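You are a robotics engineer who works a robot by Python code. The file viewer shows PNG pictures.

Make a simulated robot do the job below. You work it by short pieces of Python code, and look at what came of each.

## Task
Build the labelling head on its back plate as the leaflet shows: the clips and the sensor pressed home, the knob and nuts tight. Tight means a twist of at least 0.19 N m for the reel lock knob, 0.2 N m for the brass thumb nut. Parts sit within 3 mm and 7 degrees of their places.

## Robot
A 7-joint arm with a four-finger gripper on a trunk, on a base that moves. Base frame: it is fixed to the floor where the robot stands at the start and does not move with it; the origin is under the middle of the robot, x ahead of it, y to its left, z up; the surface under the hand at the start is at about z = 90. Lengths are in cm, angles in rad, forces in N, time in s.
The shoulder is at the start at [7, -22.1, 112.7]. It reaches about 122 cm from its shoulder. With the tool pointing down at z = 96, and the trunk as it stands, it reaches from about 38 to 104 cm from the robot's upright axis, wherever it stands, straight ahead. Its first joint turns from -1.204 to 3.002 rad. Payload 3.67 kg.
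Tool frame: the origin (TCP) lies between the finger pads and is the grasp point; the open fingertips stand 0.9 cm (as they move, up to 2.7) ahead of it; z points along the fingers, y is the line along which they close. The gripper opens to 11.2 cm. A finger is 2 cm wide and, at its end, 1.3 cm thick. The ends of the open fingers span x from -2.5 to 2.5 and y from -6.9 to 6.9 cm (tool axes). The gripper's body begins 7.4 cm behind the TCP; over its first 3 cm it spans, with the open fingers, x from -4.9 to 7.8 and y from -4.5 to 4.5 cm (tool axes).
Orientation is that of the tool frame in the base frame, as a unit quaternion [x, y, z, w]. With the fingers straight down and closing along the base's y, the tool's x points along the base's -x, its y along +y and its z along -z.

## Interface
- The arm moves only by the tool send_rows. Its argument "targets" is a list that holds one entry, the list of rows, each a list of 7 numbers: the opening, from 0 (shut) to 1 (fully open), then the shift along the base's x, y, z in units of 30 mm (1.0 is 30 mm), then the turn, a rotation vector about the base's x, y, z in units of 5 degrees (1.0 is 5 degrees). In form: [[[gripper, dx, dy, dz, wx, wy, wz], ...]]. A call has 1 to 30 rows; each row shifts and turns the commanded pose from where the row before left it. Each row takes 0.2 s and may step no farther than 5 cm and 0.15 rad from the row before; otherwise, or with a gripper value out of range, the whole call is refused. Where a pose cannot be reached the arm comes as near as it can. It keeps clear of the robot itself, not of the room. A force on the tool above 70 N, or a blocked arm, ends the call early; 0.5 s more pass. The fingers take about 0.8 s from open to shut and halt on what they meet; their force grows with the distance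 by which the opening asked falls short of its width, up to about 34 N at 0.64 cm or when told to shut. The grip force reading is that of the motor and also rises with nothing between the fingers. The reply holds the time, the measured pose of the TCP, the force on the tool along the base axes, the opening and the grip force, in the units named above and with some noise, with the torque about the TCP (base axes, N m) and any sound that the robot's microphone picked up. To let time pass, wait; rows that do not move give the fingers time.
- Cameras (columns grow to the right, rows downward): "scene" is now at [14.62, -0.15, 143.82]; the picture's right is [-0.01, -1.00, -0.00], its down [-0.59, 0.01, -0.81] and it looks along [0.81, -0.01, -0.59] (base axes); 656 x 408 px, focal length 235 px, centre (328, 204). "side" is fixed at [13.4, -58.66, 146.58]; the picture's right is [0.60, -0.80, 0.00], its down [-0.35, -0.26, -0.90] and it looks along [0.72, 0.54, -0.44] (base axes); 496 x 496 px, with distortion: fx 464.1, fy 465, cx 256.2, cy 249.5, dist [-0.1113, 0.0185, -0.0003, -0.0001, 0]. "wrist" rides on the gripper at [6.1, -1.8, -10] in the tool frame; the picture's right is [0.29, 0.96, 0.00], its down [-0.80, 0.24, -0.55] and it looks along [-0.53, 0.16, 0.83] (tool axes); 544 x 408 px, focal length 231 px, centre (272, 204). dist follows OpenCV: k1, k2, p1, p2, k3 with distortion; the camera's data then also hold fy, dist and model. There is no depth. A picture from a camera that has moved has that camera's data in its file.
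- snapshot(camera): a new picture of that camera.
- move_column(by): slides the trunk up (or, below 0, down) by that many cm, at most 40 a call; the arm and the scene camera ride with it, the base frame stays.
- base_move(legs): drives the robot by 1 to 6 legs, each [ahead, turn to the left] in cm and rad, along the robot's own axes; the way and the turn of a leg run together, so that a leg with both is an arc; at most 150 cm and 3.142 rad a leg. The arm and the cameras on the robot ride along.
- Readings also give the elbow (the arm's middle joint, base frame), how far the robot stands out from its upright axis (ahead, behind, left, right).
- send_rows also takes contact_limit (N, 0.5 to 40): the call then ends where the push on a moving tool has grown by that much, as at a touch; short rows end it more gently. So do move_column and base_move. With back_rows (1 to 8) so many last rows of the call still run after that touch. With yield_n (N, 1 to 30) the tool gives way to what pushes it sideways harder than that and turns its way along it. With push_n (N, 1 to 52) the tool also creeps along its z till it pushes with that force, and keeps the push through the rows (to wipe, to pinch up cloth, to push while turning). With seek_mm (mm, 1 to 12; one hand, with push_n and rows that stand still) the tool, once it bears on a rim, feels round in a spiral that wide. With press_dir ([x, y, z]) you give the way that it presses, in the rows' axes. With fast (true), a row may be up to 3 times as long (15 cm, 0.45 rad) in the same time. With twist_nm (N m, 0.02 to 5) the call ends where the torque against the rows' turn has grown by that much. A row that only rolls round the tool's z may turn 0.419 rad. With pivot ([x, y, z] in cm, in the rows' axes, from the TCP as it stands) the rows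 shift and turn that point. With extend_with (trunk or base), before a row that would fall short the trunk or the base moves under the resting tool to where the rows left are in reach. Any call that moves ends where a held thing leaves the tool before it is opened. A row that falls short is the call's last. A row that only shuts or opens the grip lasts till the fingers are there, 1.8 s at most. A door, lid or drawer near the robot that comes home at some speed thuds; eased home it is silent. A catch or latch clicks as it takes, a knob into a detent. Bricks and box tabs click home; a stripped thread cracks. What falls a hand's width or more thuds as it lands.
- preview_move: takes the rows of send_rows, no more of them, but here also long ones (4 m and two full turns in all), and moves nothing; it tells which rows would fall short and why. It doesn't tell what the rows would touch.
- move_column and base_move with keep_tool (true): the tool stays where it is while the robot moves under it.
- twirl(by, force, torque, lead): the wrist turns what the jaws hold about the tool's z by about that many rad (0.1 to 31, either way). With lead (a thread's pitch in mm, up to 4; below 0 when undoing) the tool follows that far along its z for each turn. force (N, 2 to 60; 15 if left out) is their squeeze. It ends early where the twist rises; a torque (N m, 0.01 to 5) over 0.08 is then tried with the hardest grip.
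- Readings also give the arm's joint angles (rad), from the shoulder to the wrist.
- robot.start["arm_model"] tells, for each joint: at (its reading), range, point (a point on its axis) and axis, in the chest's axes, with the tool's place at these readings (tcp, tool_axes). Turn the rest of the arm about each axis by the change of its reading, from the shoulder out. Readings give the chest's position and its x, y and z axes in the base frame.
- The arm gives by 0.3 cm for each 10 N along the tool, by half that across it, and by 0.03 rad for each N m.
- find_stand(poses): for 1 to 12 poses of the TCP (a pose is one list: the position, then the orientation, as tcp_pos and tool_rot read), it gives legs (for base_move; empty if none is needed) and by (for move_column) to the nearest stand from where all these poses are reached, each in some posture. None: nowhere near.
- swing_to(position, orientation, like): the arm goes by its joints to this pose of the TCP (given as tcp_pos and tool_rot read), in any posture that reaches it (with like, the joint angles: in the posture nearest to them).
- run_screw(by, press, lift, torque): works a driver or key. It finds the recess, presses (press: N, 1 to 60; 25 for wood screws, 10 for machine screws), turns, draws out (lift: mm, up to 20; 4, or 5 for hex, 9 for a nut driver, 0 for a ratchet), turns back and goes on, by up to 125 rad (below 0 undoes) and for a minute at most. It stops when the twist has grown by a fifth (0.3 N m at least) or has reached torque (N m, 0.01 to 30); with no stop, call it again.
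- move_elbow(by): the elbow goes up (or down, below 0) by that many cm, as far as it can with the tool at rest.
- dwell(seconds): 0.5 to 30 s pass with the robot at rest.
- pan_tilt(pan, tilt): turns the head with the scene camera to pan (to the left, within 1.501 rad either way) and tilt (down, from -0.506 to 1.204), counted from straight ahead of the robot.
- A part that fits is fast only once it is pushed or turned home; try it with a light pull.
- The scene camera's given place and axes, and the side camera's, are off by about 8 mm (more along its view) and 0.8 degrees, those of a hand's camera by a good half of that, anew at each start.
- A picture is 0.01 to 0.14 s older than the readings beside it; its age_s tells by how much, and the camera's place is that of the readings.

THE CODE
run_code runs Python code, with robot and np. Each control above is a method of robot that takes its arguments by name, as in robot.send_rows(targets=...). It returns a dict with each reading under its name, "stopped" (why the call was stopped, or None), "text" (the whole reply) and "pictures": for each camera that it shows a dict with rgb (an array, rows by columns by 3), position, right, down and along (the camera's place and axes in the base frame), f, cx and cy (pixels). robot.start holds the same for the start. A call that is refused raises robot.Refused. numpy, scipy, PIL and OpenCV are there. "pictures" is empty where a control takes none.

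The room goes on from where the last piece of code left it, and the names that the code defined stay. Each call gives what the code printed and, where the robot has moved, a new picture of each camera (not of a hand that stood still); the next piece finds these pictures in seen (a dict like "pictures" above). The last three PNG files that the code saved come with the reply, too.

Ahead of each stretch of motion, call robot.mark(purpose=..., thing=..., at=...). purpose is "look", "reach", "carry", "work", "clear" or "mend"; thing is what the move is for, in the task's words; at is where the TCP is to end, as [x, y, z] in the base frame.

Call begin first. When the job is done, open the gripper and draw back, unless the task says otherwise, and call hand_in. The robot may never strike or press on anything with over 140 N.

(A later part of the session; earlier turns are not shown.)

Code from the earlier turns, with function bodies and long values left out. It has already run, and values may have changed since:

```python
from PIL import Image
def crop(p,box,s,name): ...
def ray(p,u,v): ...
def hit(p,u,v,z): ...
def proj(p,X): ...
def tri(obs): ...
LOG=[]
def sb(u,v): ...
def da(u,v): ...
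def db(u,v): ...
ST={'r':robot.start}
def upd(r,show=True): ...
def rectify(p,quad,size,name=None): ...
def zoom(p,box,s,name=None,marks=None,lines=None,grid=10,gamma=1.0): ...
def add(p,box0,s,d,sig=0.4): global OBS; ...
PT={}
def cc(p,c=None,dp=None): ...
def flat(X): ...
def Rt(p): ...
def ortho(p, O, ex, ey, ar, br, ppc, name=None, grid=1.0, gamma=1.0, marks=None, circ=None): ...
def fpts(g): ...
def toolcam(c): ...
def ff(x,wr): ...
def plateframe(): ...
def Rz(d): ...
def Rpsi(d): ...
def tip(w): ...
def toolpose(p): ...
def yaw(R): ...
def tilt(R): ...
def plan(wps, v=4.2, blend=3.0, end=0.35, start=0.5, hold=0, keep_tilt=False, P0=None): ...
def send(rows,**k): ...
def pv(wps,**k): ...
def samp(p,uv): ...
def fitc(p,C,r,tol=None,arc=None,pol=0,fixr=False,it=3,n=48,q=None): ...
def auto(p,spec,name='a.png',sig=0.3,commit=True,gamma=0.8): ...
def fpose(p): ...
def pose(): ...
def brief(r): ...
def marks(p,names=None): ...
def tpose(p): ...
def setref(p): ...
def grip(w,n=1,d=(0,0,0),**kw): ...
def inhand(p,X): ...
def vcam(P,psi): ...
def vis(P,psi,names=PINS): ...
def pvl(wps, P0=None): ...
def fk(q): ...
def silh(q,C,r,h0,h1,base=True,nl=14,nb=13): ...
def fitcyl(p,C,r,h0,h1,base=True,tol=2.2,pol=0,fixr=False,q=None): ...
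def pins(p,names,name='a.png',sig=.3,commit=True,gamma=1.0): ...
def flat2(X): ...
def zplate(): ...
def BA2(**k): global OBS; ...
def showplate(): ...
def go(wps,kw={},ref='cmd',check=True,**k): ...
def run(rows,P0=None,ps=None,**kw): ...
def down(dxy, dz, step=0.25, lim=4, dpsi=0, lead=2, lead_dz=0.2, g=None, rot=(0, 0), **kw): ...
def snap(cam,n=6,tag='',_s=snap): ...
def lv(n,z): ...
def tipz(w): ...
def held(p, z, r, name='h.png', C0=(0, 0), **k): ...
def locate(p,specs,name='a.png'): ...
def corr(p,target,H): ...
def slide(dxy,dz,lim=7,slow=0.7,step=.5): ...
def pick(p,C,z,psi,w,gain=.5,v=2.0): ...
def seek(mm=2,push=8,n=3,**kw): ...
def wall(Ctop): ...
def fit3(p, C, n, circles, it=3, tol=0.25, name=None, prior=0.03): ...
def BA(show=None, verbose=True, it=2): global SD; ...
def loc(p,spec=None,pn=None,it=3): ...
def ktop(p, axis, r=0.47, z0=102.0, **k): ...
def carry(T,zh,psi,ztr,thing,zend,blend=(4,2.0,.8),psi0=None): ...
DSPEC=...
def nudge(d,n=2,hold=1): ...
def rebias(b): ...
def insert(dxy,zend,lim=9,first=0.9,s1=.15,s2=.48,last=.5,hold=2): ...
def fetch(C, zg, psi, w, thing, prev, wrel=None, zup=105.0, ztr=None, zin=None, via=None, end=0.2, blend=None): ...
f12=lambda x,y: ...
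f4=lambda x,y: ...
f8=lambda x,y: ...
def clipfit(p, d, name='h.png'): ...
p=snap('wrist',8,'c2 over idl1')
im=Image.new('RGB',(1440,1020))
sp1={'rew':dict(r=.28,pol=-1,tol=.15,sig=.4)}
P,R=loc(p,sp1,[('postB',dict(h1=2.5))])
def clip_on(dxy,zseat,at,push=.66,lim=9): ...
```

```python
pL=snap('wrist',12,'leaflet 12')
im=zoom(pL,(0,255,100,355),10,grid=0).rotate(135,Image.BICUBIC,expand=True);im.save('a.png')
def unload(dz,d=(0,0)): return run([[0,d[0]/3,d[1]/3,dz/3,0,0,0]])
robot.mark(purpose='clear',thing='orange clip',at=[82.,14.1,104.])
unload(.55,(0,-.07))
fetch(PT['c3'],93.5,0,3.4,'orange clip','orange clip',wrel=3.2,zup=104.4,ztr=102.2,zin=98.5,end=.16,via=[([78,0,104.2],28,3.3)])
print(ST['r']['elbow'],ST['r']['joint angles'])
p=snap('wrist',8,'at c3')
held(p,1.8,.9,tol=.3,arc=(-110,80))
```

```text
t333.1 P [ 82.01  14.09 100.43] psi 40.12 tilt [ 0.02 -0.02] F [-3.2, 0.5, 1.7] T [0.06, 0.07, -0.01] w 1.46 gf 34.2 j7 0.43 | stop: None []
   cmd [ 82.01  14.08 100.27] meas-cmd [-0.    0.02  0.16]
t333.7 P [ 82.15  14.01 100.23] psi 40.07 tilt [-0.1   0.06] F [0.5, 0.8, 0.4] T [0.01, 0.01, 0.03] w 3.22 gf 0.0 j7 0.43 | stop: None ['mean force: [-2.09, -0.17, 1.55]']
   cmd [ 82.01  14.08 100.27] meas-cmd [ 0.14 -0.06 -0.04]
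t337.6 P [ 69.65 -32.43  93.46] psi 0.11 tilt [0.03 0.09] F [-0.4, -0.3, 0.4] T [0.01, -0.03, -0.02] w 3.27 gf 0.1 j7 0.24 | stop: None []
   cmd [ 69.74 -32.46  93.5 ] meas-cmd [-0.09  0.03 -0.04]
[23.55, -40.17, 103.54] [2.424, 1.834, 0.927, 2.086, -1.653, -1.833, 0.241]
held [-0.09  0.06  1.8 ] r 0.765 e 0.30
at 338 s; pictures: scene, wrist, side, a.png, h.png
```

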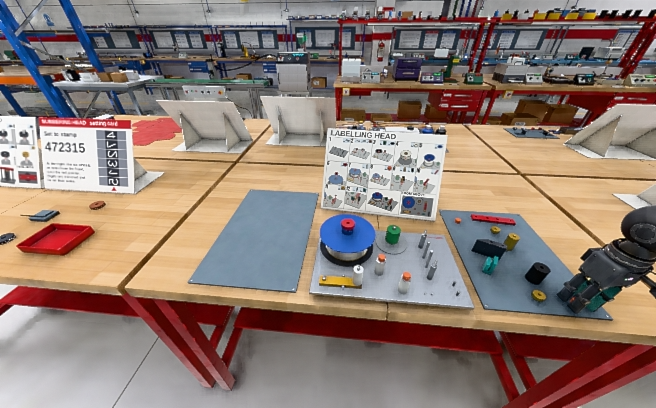

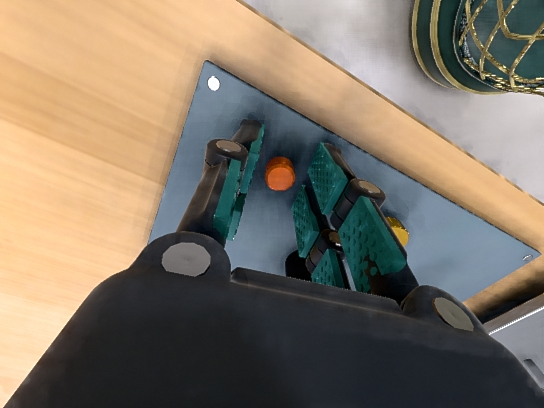

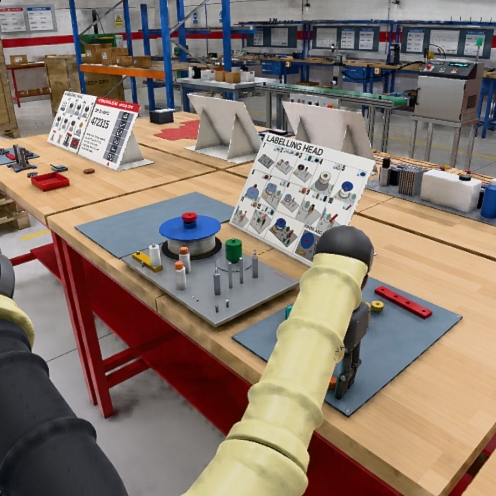

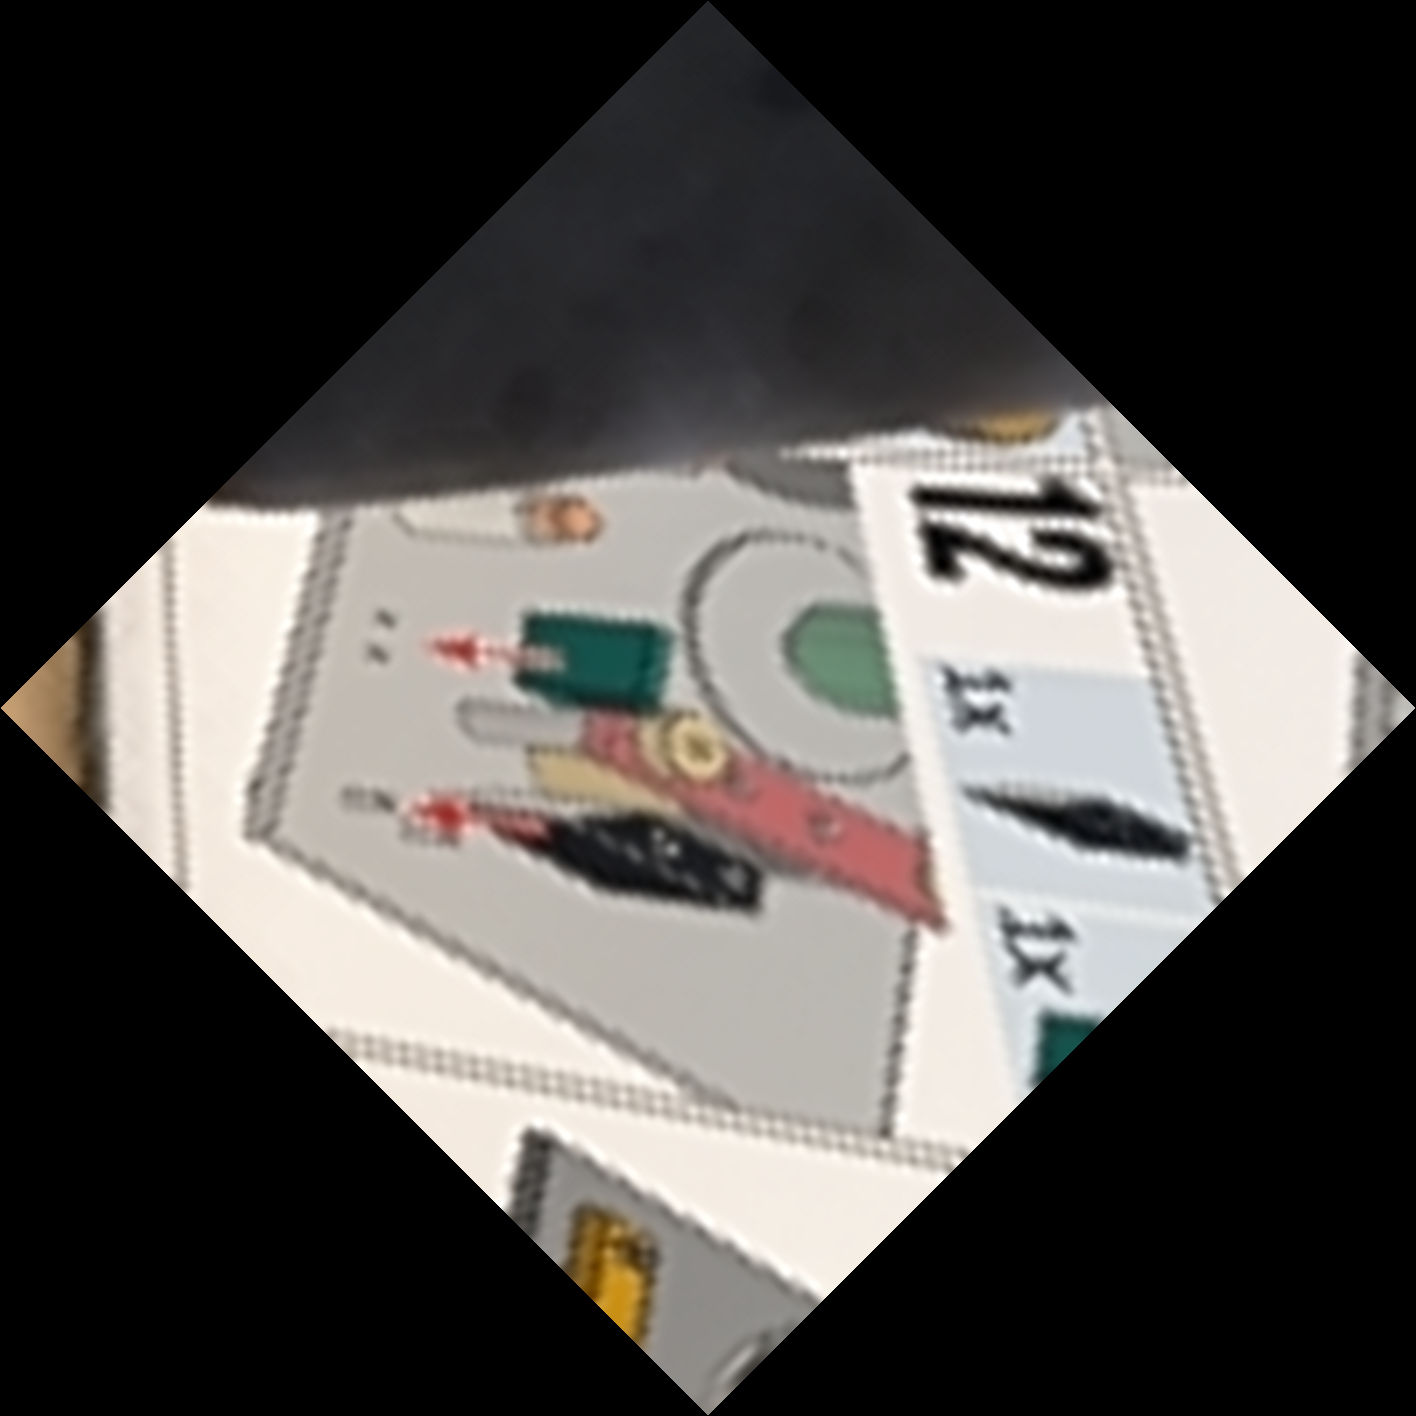

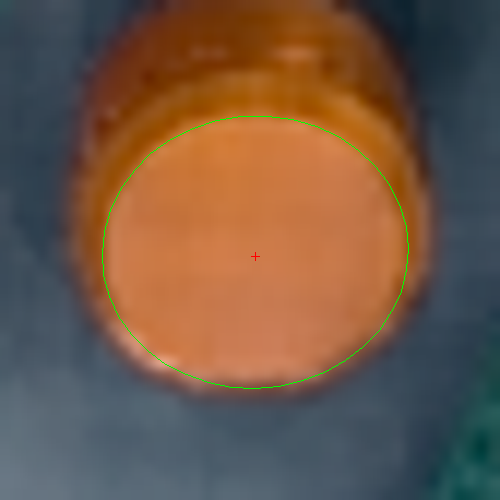

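```python
grip(0,n=2,d=(.05,0,0))
carry(PT['dp'],102.75,-10,104.8,'orange clip',101.6)
print(ST['r']['elbow'],ST['r']['joint angles'])
p=snap('wrist',8,'c3 over dp')
zoom(p,(0,0,544,330),2.7,'w.png',grid=20,marks=marks(p))
im=Image.new('RGB',(1440,1020))
for k,q in enumerate((LOG[92],p)): im.paste(zoom(q,(255,115,315,200),12),(720*k,0))
im.save('a.png')
P,R=loc(p,{k:DSPEC[k] for k in ('piv','mLFR')},['postF','shB','shK','postB'])
corr(p,lv('dp',P[2]-3.1),[.0,-.01,3.1])
```

```text
t338.3 P [ 69.67 -32.47  93.46] psi 0.12 tilt [0.03 0.13] F [-0.2, 0.0, -0.3] T [-0.01, 0.03, 0.0] w 1.39 gf 33.7 j7 0.24 | stop: None []
   cmd [ 69.79 -32.46  93.5 ] meas-cmd [-0.12 -0.   -0.04]
t342.5 P [ 78.49  20.88 102.75] psi -9.88 tilt [-0.34 -0.23] F [-0.1, -0.3, 0.5] T [-0.02, 0.02, 0.0] w 1.39 gf 34.1 j7 1.48 | stop: None []
   cmd [ 78.62  20.84 102.75] meas-cmd [-0.13  0.04  0.  ]
[63.33, -22.67, 138.7] [2.269, 0.698, 1.084, 2.272, -1.155, -1.258, 1.482]
piv C [80.11 29.3  94.  ] r 0.378 e 0.11 d [-0.07  0.09]
mLFR C [80.07 37.45 90.32] r 0.283 e 0.09 d [-0.08  0.1 ]
postF [78.86  1.31 92.15] r 0.685 e 0.09 d [-0.09  0.06]
shB [82.53  0.58 92.15] r 0.390 e 0.07 d [-0.08  0.05]
shK [85.71 -0.02 92.15] r 0.387 e 0.05 d [-0.1   0.07]
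postB [89.82 -0.83 92.15] r 0.680 e 0.05 d [-0.1   0.07]
95 c3 over dp n 6 rms 0.06 dp [ 0.08 -0.06 -0.03] [-0.04 -0.03  0.01] []
at [ 78.58  20.82 102.73] psi -9.87 [-0.31 -0.26] read [ 78.75  20.82 102.7 ] meas-chain [-0.04 -0.02 -0.02]
corr [ 0.06  0.04 -0.  ]
at 343 s; pictures: scene, wrist, side, a.png, b.png, c.png
```

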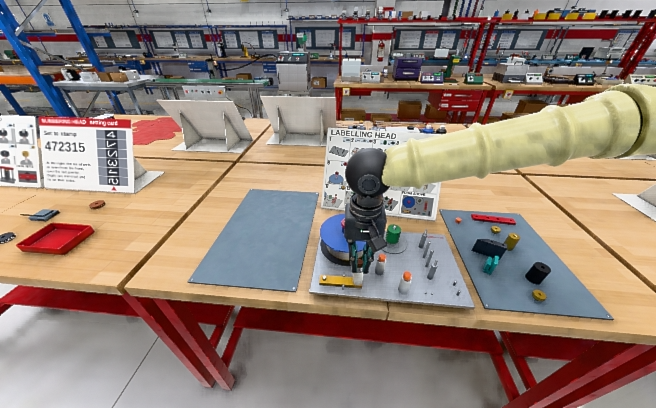

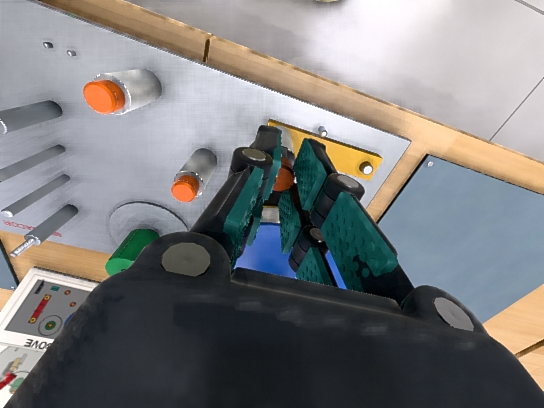

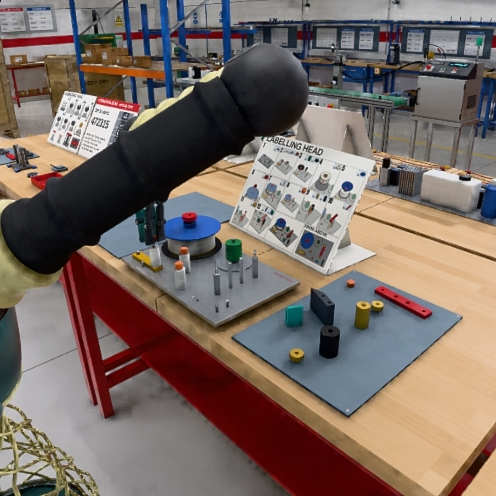

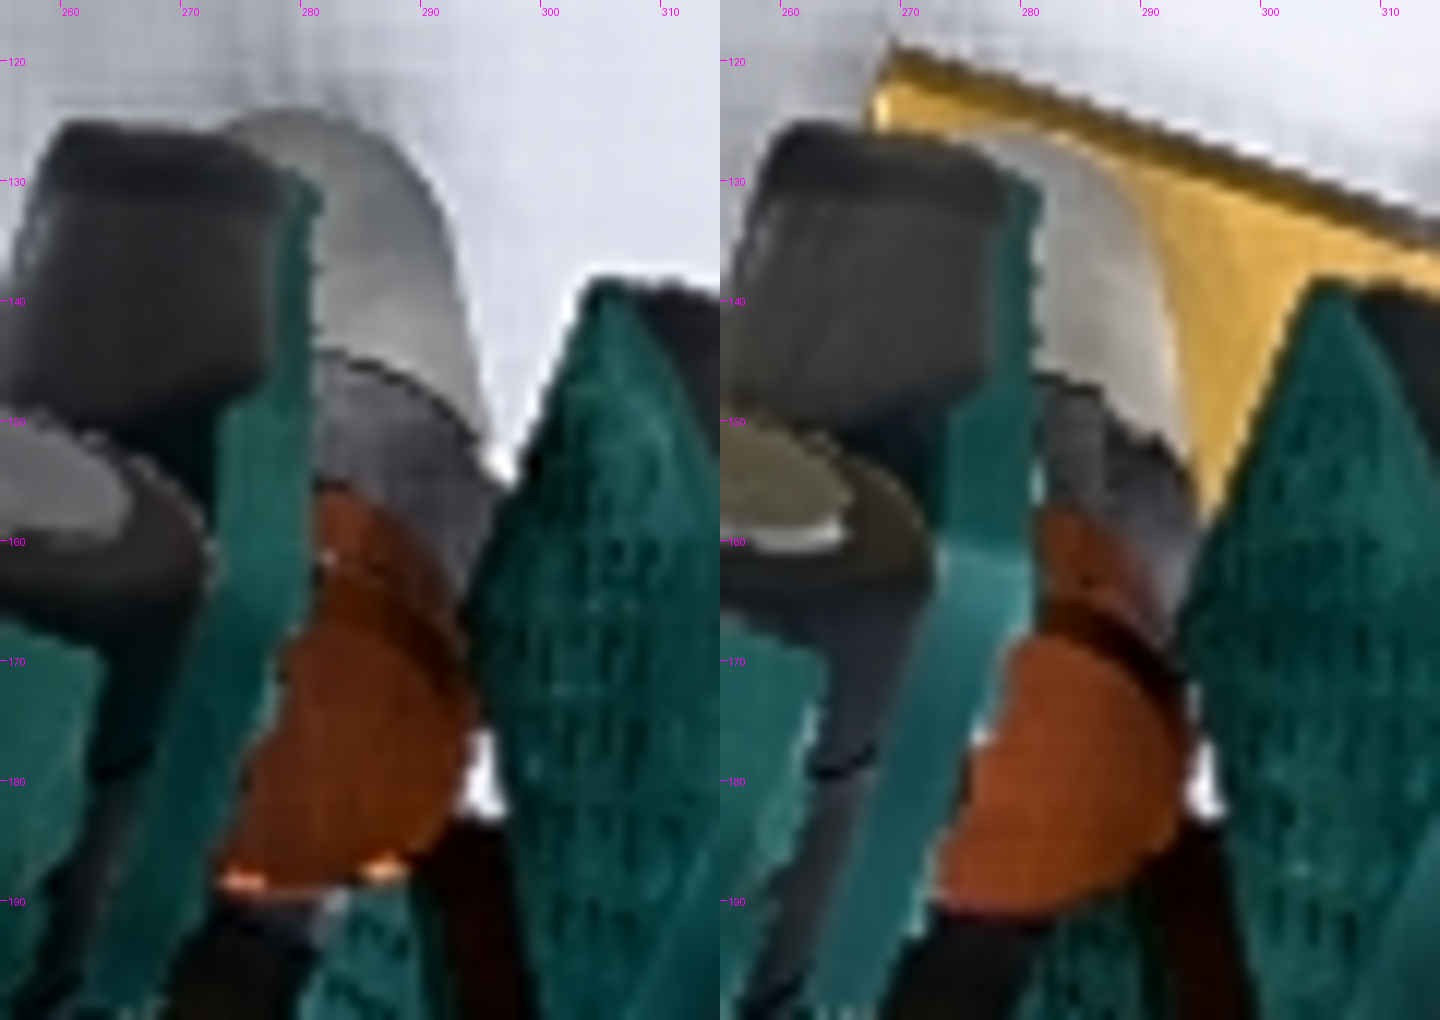

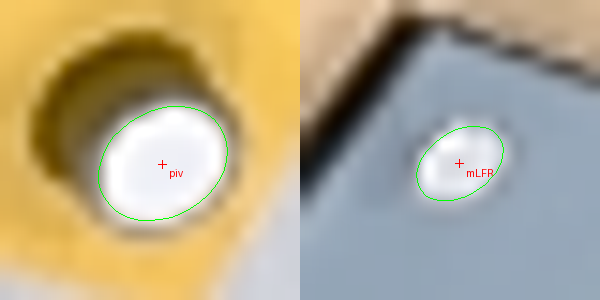

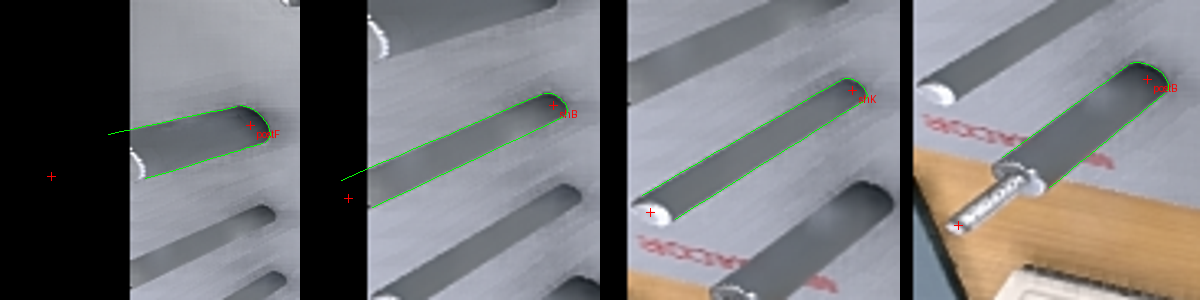

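```python
r=clip_on((0.0,0.03),101.6,PT['dp'])
pL2=snap('wrist',12,'leaflet above')
zoom(pL2,(0,260,110,370),10,grid=0).rotate(190,Image.BICUBIC,expand=True).save('a.png')
```

```text
t344.3 P [ 78.61  20.99 101.83] psi -9.90 tilt [-0.26 -0.23] F [-0.2, 0.1, -0.7] T [0.0, 0.0, 0.03] w 1.39 gf 33.3 j7 1.49 | stop: None []
   cmd [ 78.62  20.87 101.8 ] meas-cmd [-0.01  0.12  0.03]
t345.9 P [ 78.6   20.94 101.42] psi -9.92 tilt [ 0.23 -0.28] F [-0.6, -3.3, 13.4] T [-0.04, 0.04, -0.01] w 1.39 gf 34.1 j7 1.49 | stop: None ['heard: snap']
   cmd [ 78.62  20.87 100.94] meas-cmd [-0.02  0.07  0.48]
at 346 s; pictures: scene, wrist, side, a.png
```

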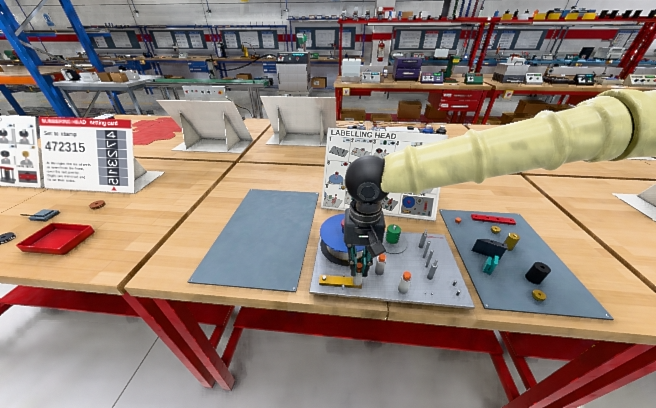

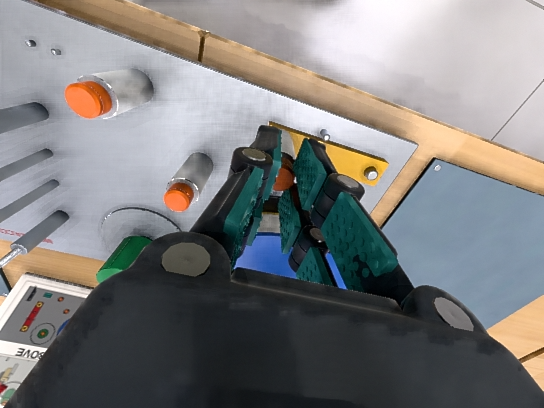

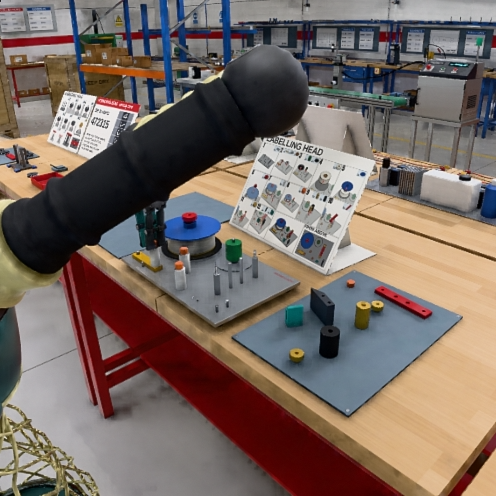

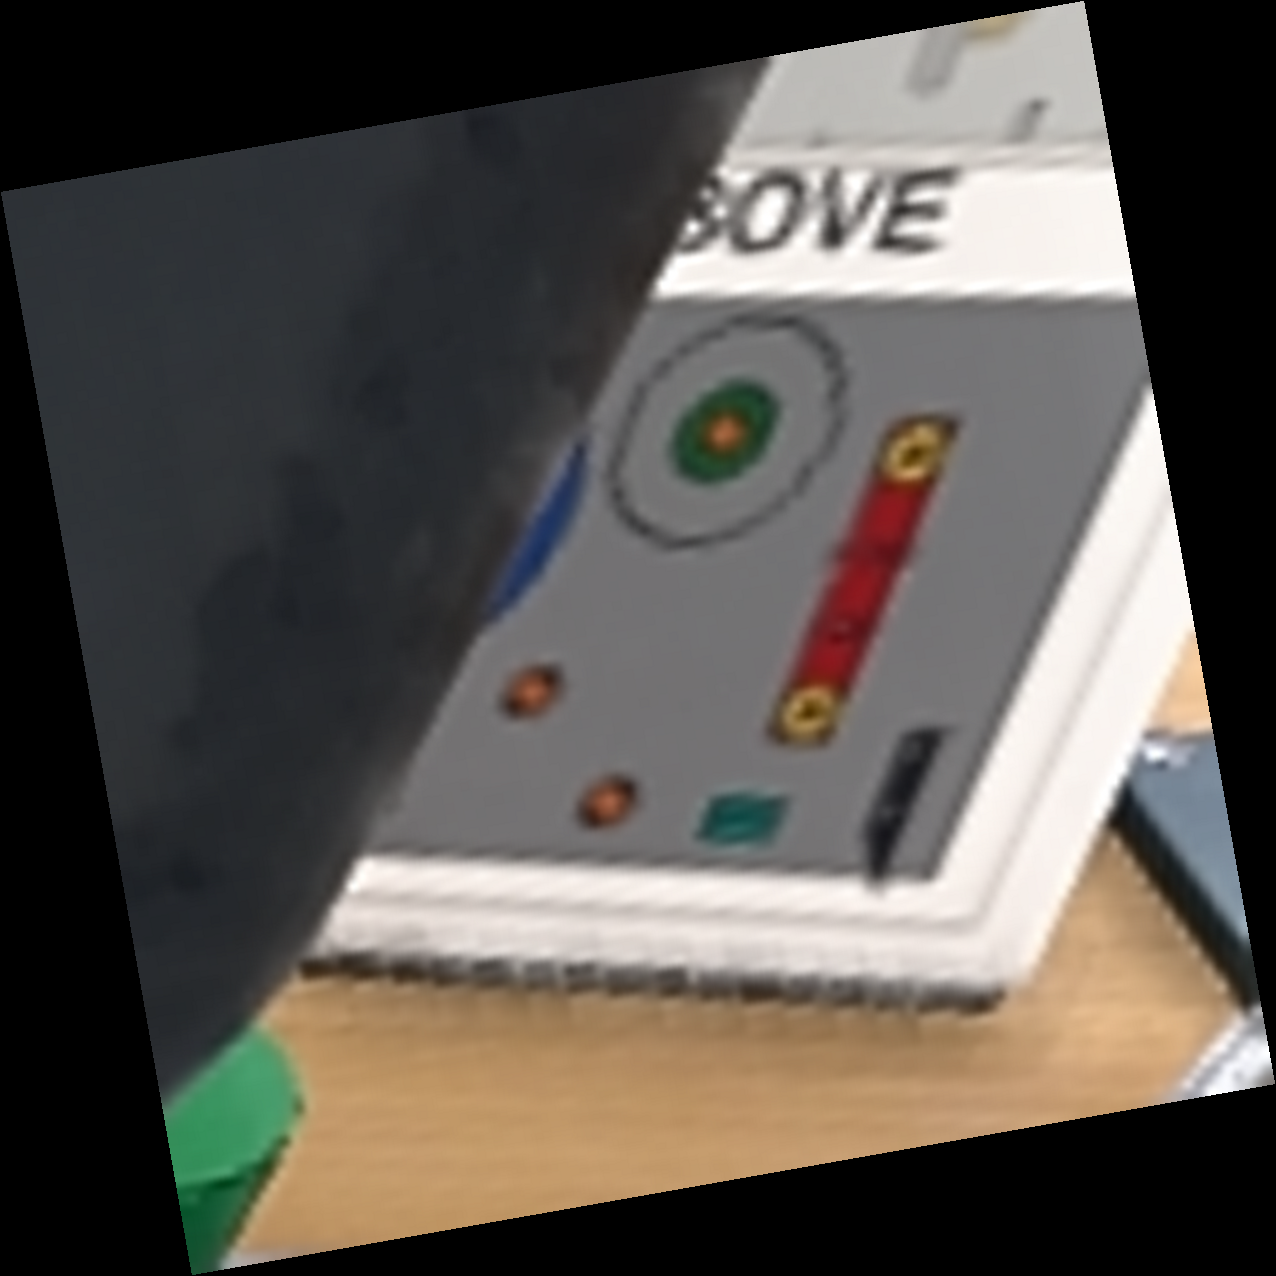

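```python
robot.mark(purpose='clear',thing='orange clip',at=[78.6,20.85,105.])
unload(.5)
fetch(PT['c4'],93.45,-10,3.4,'orange clip','orange clip',wrel=3.2,zup=105.4,ztr=101.5,zin=98,end=.16,via=[([90,-3,104.3],-10,3.3)])
print(ST['r']['elbow'],ST['r']['joint angles'])
p=snap('wrist',8,'at c4')
held(p,1.76,.74,tol=.15,pol=-1)
```

```text
t346.3 P [ 78.6   20.95 101.42] psi -9.93 tilt [ 0.13 -0.29] F [-0.8, -1.8, 1.6] T [0.01, -0.03, -0.01] w 1.39 gf 33.8 j7 1.49 | stop: None []
   cmd [ 78.62  20.87 101.44] meas-cmd [-0.02  0.08 -0.02]
t346.9 P [ 78.53  21.04 101.37] psi -9.95 tilt [ 0.06 -0.11] F [0.7, 0.1, -0.4] T [-0.04, -0.02, -0.02] w 3.21 gf 0.1 j7 1.50 | stop: None ['mean force: [0.18, -1.39, 1.25]']
   cmd [ 78.62  20.87 101.44] meas-cmd [-0.09  0.17 -0.07]
t350.8 P [101.78 -19.71  93.23] psi -9.77 tilt [ 0.03 -0.  ] F [0.4, -0.4, -0.4] T [0.0, 0.0, -0.02] w 3.31 gf 0.1 j7 0.55 | stop: None []
   cmd [101.82 -19.81  93.45] meas-cmd [-0.05  0.1  -0.22]
[56.87, -33.91, 125.36] [2.07, 1.016, 0.909, 1.58, -1.312, -1.349, 0.553]
held [-0.13 -0.1   1.76] r 0.765 e 0.19
at 351 s; pictures: scene, wrist, side, h.png
```

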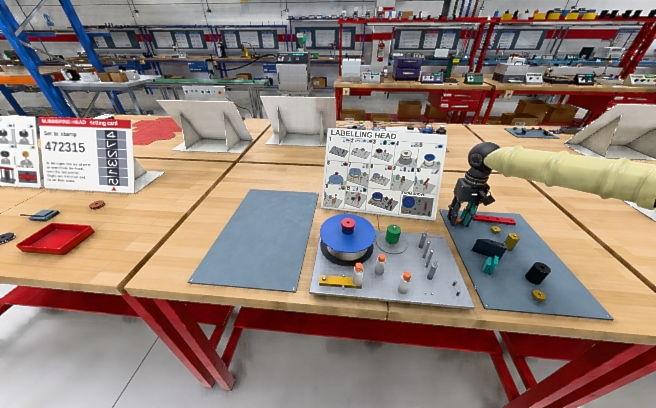

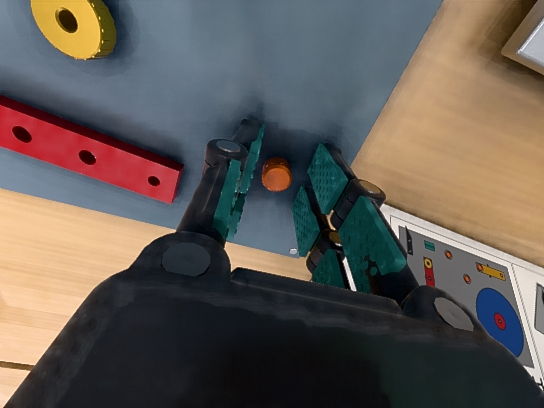

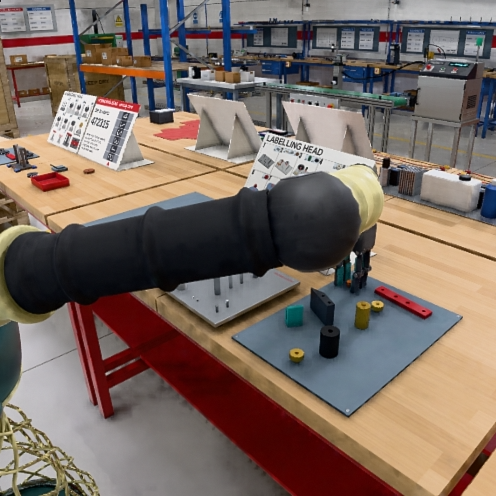

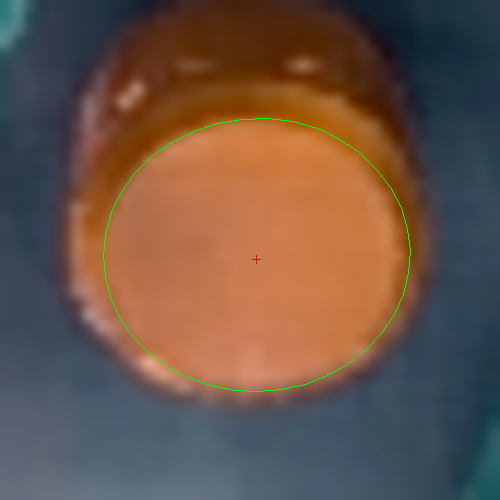

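```python
pC4=p
P,R=loc(p,{'br1':dict(r=.35,pol=1,tol=.22),'br2':dict(r=.44,pol=1,tol=.22),'br3':dict(r=.44,pol=1,tol=.25),'nutB':dict(r=.37,pol=1,tol=.25,sig=.5),'mRBL':dict(r=.3,pol=-1,tol=.22,sig=.5)})
grip(0,n=2,d=(0,-.06,.1))
carry(PT['rew'],102.3,10,104.2,'orange clip',101.15)
print(ST['r']['elbow'],ST['r']['joint angles'])
p=snap('wrist',8,'c4 over rew')
zoom(p,(0,0,544,330),2.7,'w.png',grid=20,marks=marks(p))
im=Image.new('RGB',(1440,1020))
for k,q in enumerate((LOG[87],p)): im.paste(zoom(q,(255,115,315,200),12),(720*k,0))
im.save('a.png')
```

```text
br1 C [103.04 -27.22  91.33] r 0.344 e 0.07 d [-0.12  0.05]
br2 C [101.99 -30.75  91.33] r 0.442 e 0.09 d [-0.09  0.1 ]
br3 C [101.06 -33.84  91.33] r 0.446 e 0.10 d [-0.08  0.13]
nutB C [ 95.66 -29.14  92.13] r 0.396 e 0.08 d [-0.02  0.07]
mRBL C [108.74 -17.54  90.32] r 0.301 e 0.14 d [-0.15 -0.06]
97 at c4 n 5 rms 0.07 dp [0.02 0.02 0.12] [-0.02 -0.02 -0.  ] []
at [101.8  -19.69  93.35] psi -9.78 [ 0.05 -0.02] read [101.95 -19.71  93.33] meas-chain [-0.03  0.12 -0.1 ]
t351.3 P [101.85 -19.8   93.28] psi -9.79 tilt [-0.01  0.11] F [0.8, -0.3, 1.1] T [-0.01, 0.03, 0.03] w 1.37 gf 33.6 j7 0.55 | stop: None []
   cmd [101.82 -19.87  93.55] meas-cmd [ 0.03  0.07 -0.27]
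t354.6 P [ 92.39   7.53 102.27] psi 9.96 tilt [0.11 0.06] F [0.3, 0.7, 0.0] T [0.0, 0.01, -0.04] w 1.37 gf 33.9 j7 0.75 | stop: None []
   cmd [ 92.41   7.47 102.3 ] meas-cmd [-0.03  0.06 -0.03]
[61.18, -28.4, 133.14] [2.189, 0.841, 1.026, 1.983, -1.225, -1.365, 0.754]
at 355 s; pictures: scene, wrist, side, b.png, w.png, a.png
```

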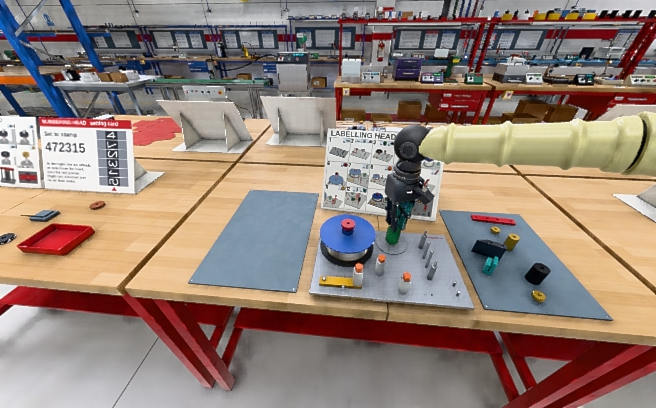

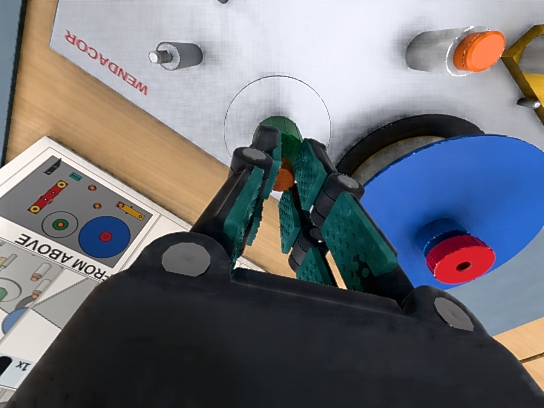

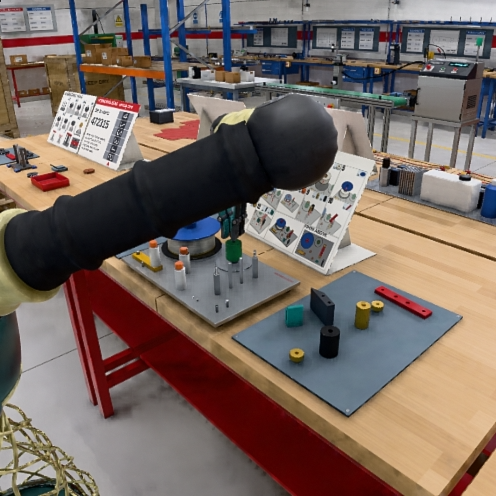

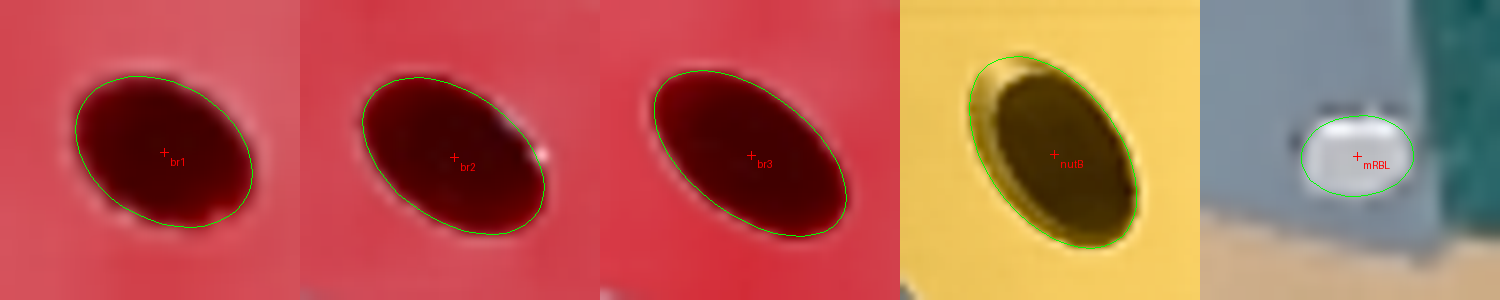

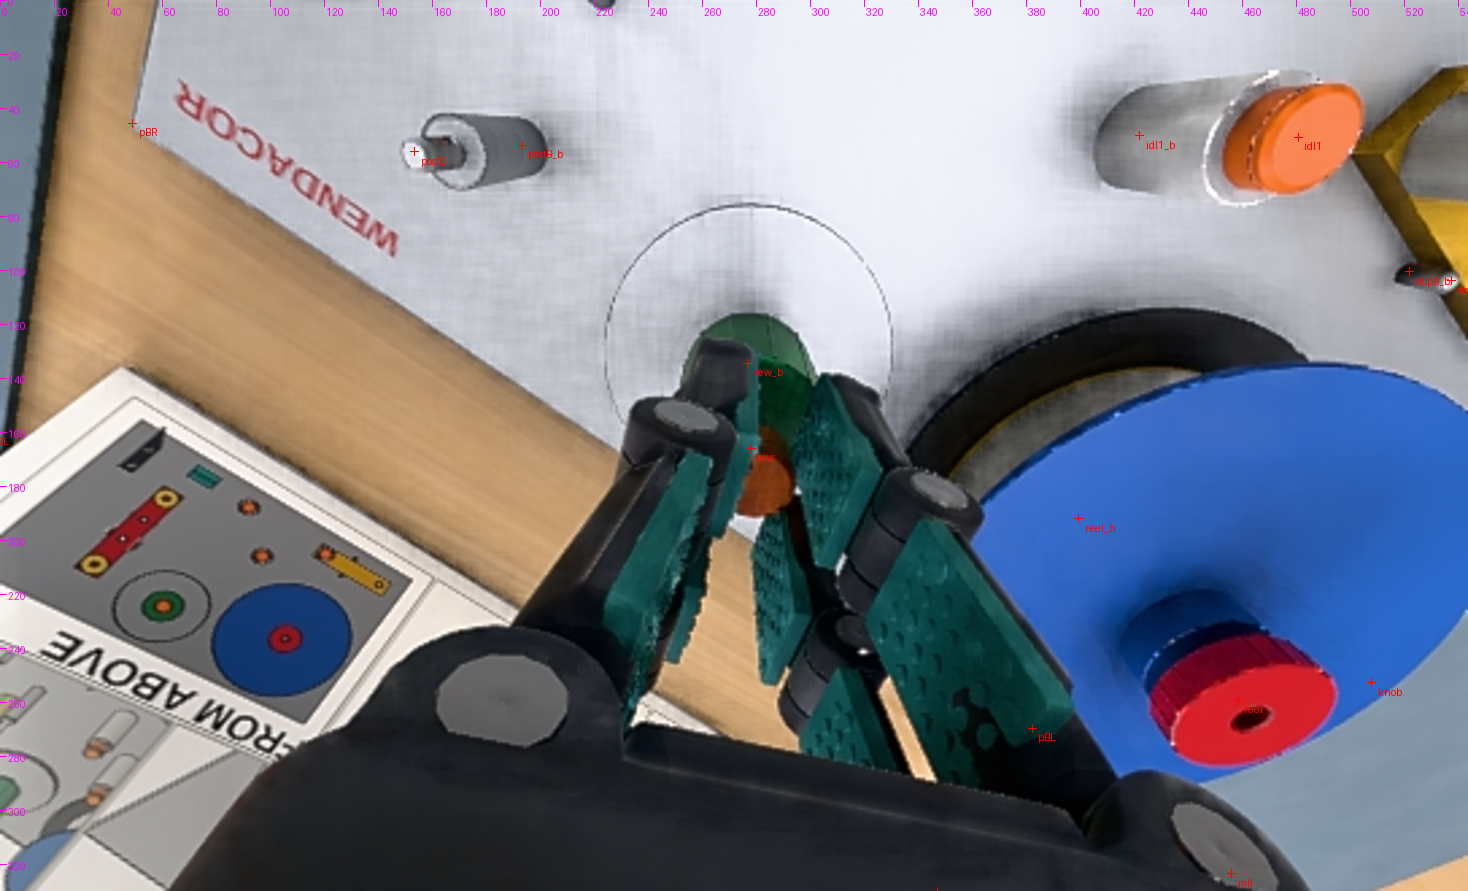

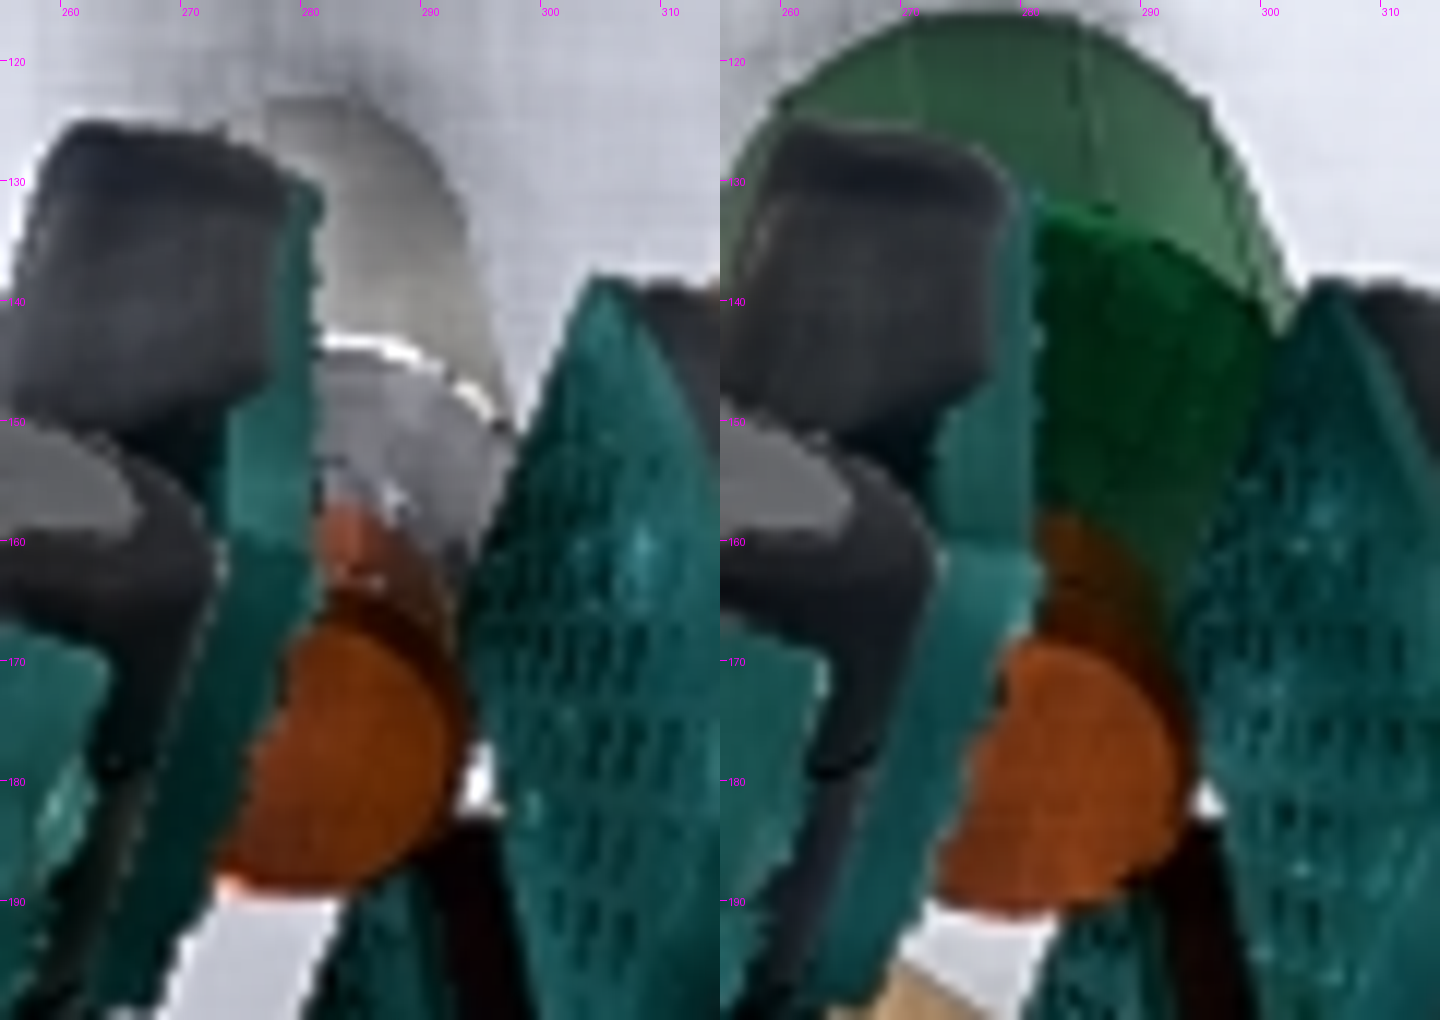

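```python
pL3=p
P,R=loc(p,{'postB':dict(r=.2,pol=-1,tol=.12,sig=.5),'stopB':dict(r=.19,pol=-1,tol=.12,sig=.6)},['postB'])
o=auto(p,{'ct':dict(r=.73,C=lv('idl1',98.68),pol=-1,tol=.1),'gf':dict(r=4.635,C=lv('rew',92.45),tol=.3,arc=(90,290)),'ko':dict(r=1.9,C=lv('reel',101.85),tol=.15)},'a.png',commit=False)
print(PT['idl1'],PT['rew'],PT['reel'])
corr(p,lv('rew',P[2]-3.0),[0,-.01,3.0])
```

```text
postB C [89.98 -0.9  99.04] r 0.195 e 0.07 d [0.06 0.01]
stopB C [80.83 24.07 93.52] r 0.182 e 0.17 d [0.06 0.06]
postB [89.97 -0.88 92.15] r 0.693 e 0.09 d [0.06 0.02]
98 c4 over rew n 3 rms 0.07 dp [-0.05 -0.02 -0.02] [-0.01  0.01  0.01] []
at [ 92.34   7.51 102.25] psi 9.97 [0.1  0.05] read [ 92.57   7.42 102.37] meas-chain [-0.08  0.04 -0.05]
ct C [82.06 13.93 98.68] r 0.727 e 0.12 d 
gf C [92.41  7.48 92.45] r 4.616 e 0.11 d 
ko C [ 91.89  21.49 101.85] r 1.892 e 0.13 d 
[81.99 14.09 97.97] [92.42  7.47 98.81] [ 91.9   21.5  101.32]
corr [ 0.07 -0.03 -0.  ]
at 355 s; pictures: b.png, c.png, a.png
```

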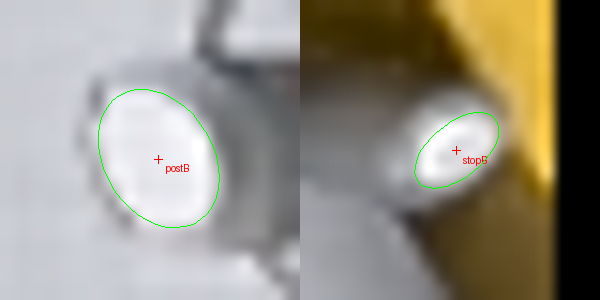

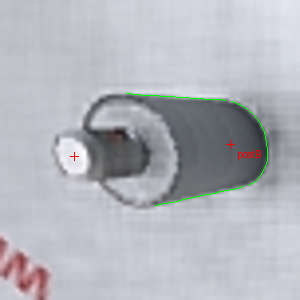

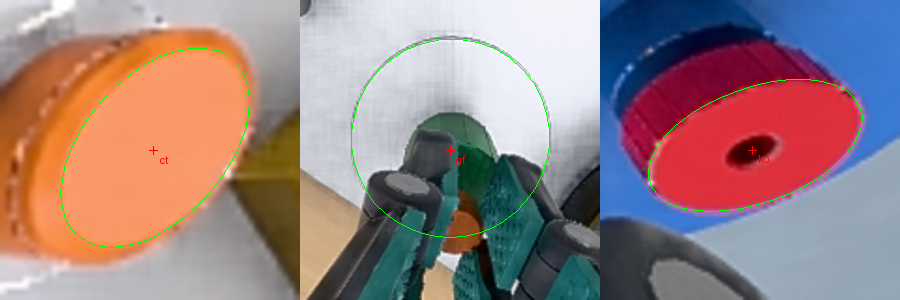

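```python
r=clip_on((0.04,-0.02),101.03,PT['rew'])
zoom(pL3,(0,140,170,280),8,'a.png',grid=10)
```

```text
t356.6 P [ 92.56   7.49 101.34] psi 9.93 tilt [0.12 0.05] F [-1.2, -1.9, 1.0] T [-0.06, -0.02, 0.03] w 1.37 gf 33.7 j7 0.76 | stop: None []
   cmd [ 92.45   7.45 101.23] meas-cmd [0.11 0.04 0.11]
t357.9 P [ 92.39   7.42 100.93] psi 9.97 tilt [-0.03 -0.06] F [-5.2, -2.6, 15.6] T [-0.06, 0.16, 0.0] w 1.37 gf 33.5 j7 0.76 | stop: None ['heard: snap']
   cmd [ 92.45   7.45 100.37] meas-cmd [-0.06 -0.03  0.56]
at 358 s; pictures: scene, wrist, side, a.png
```

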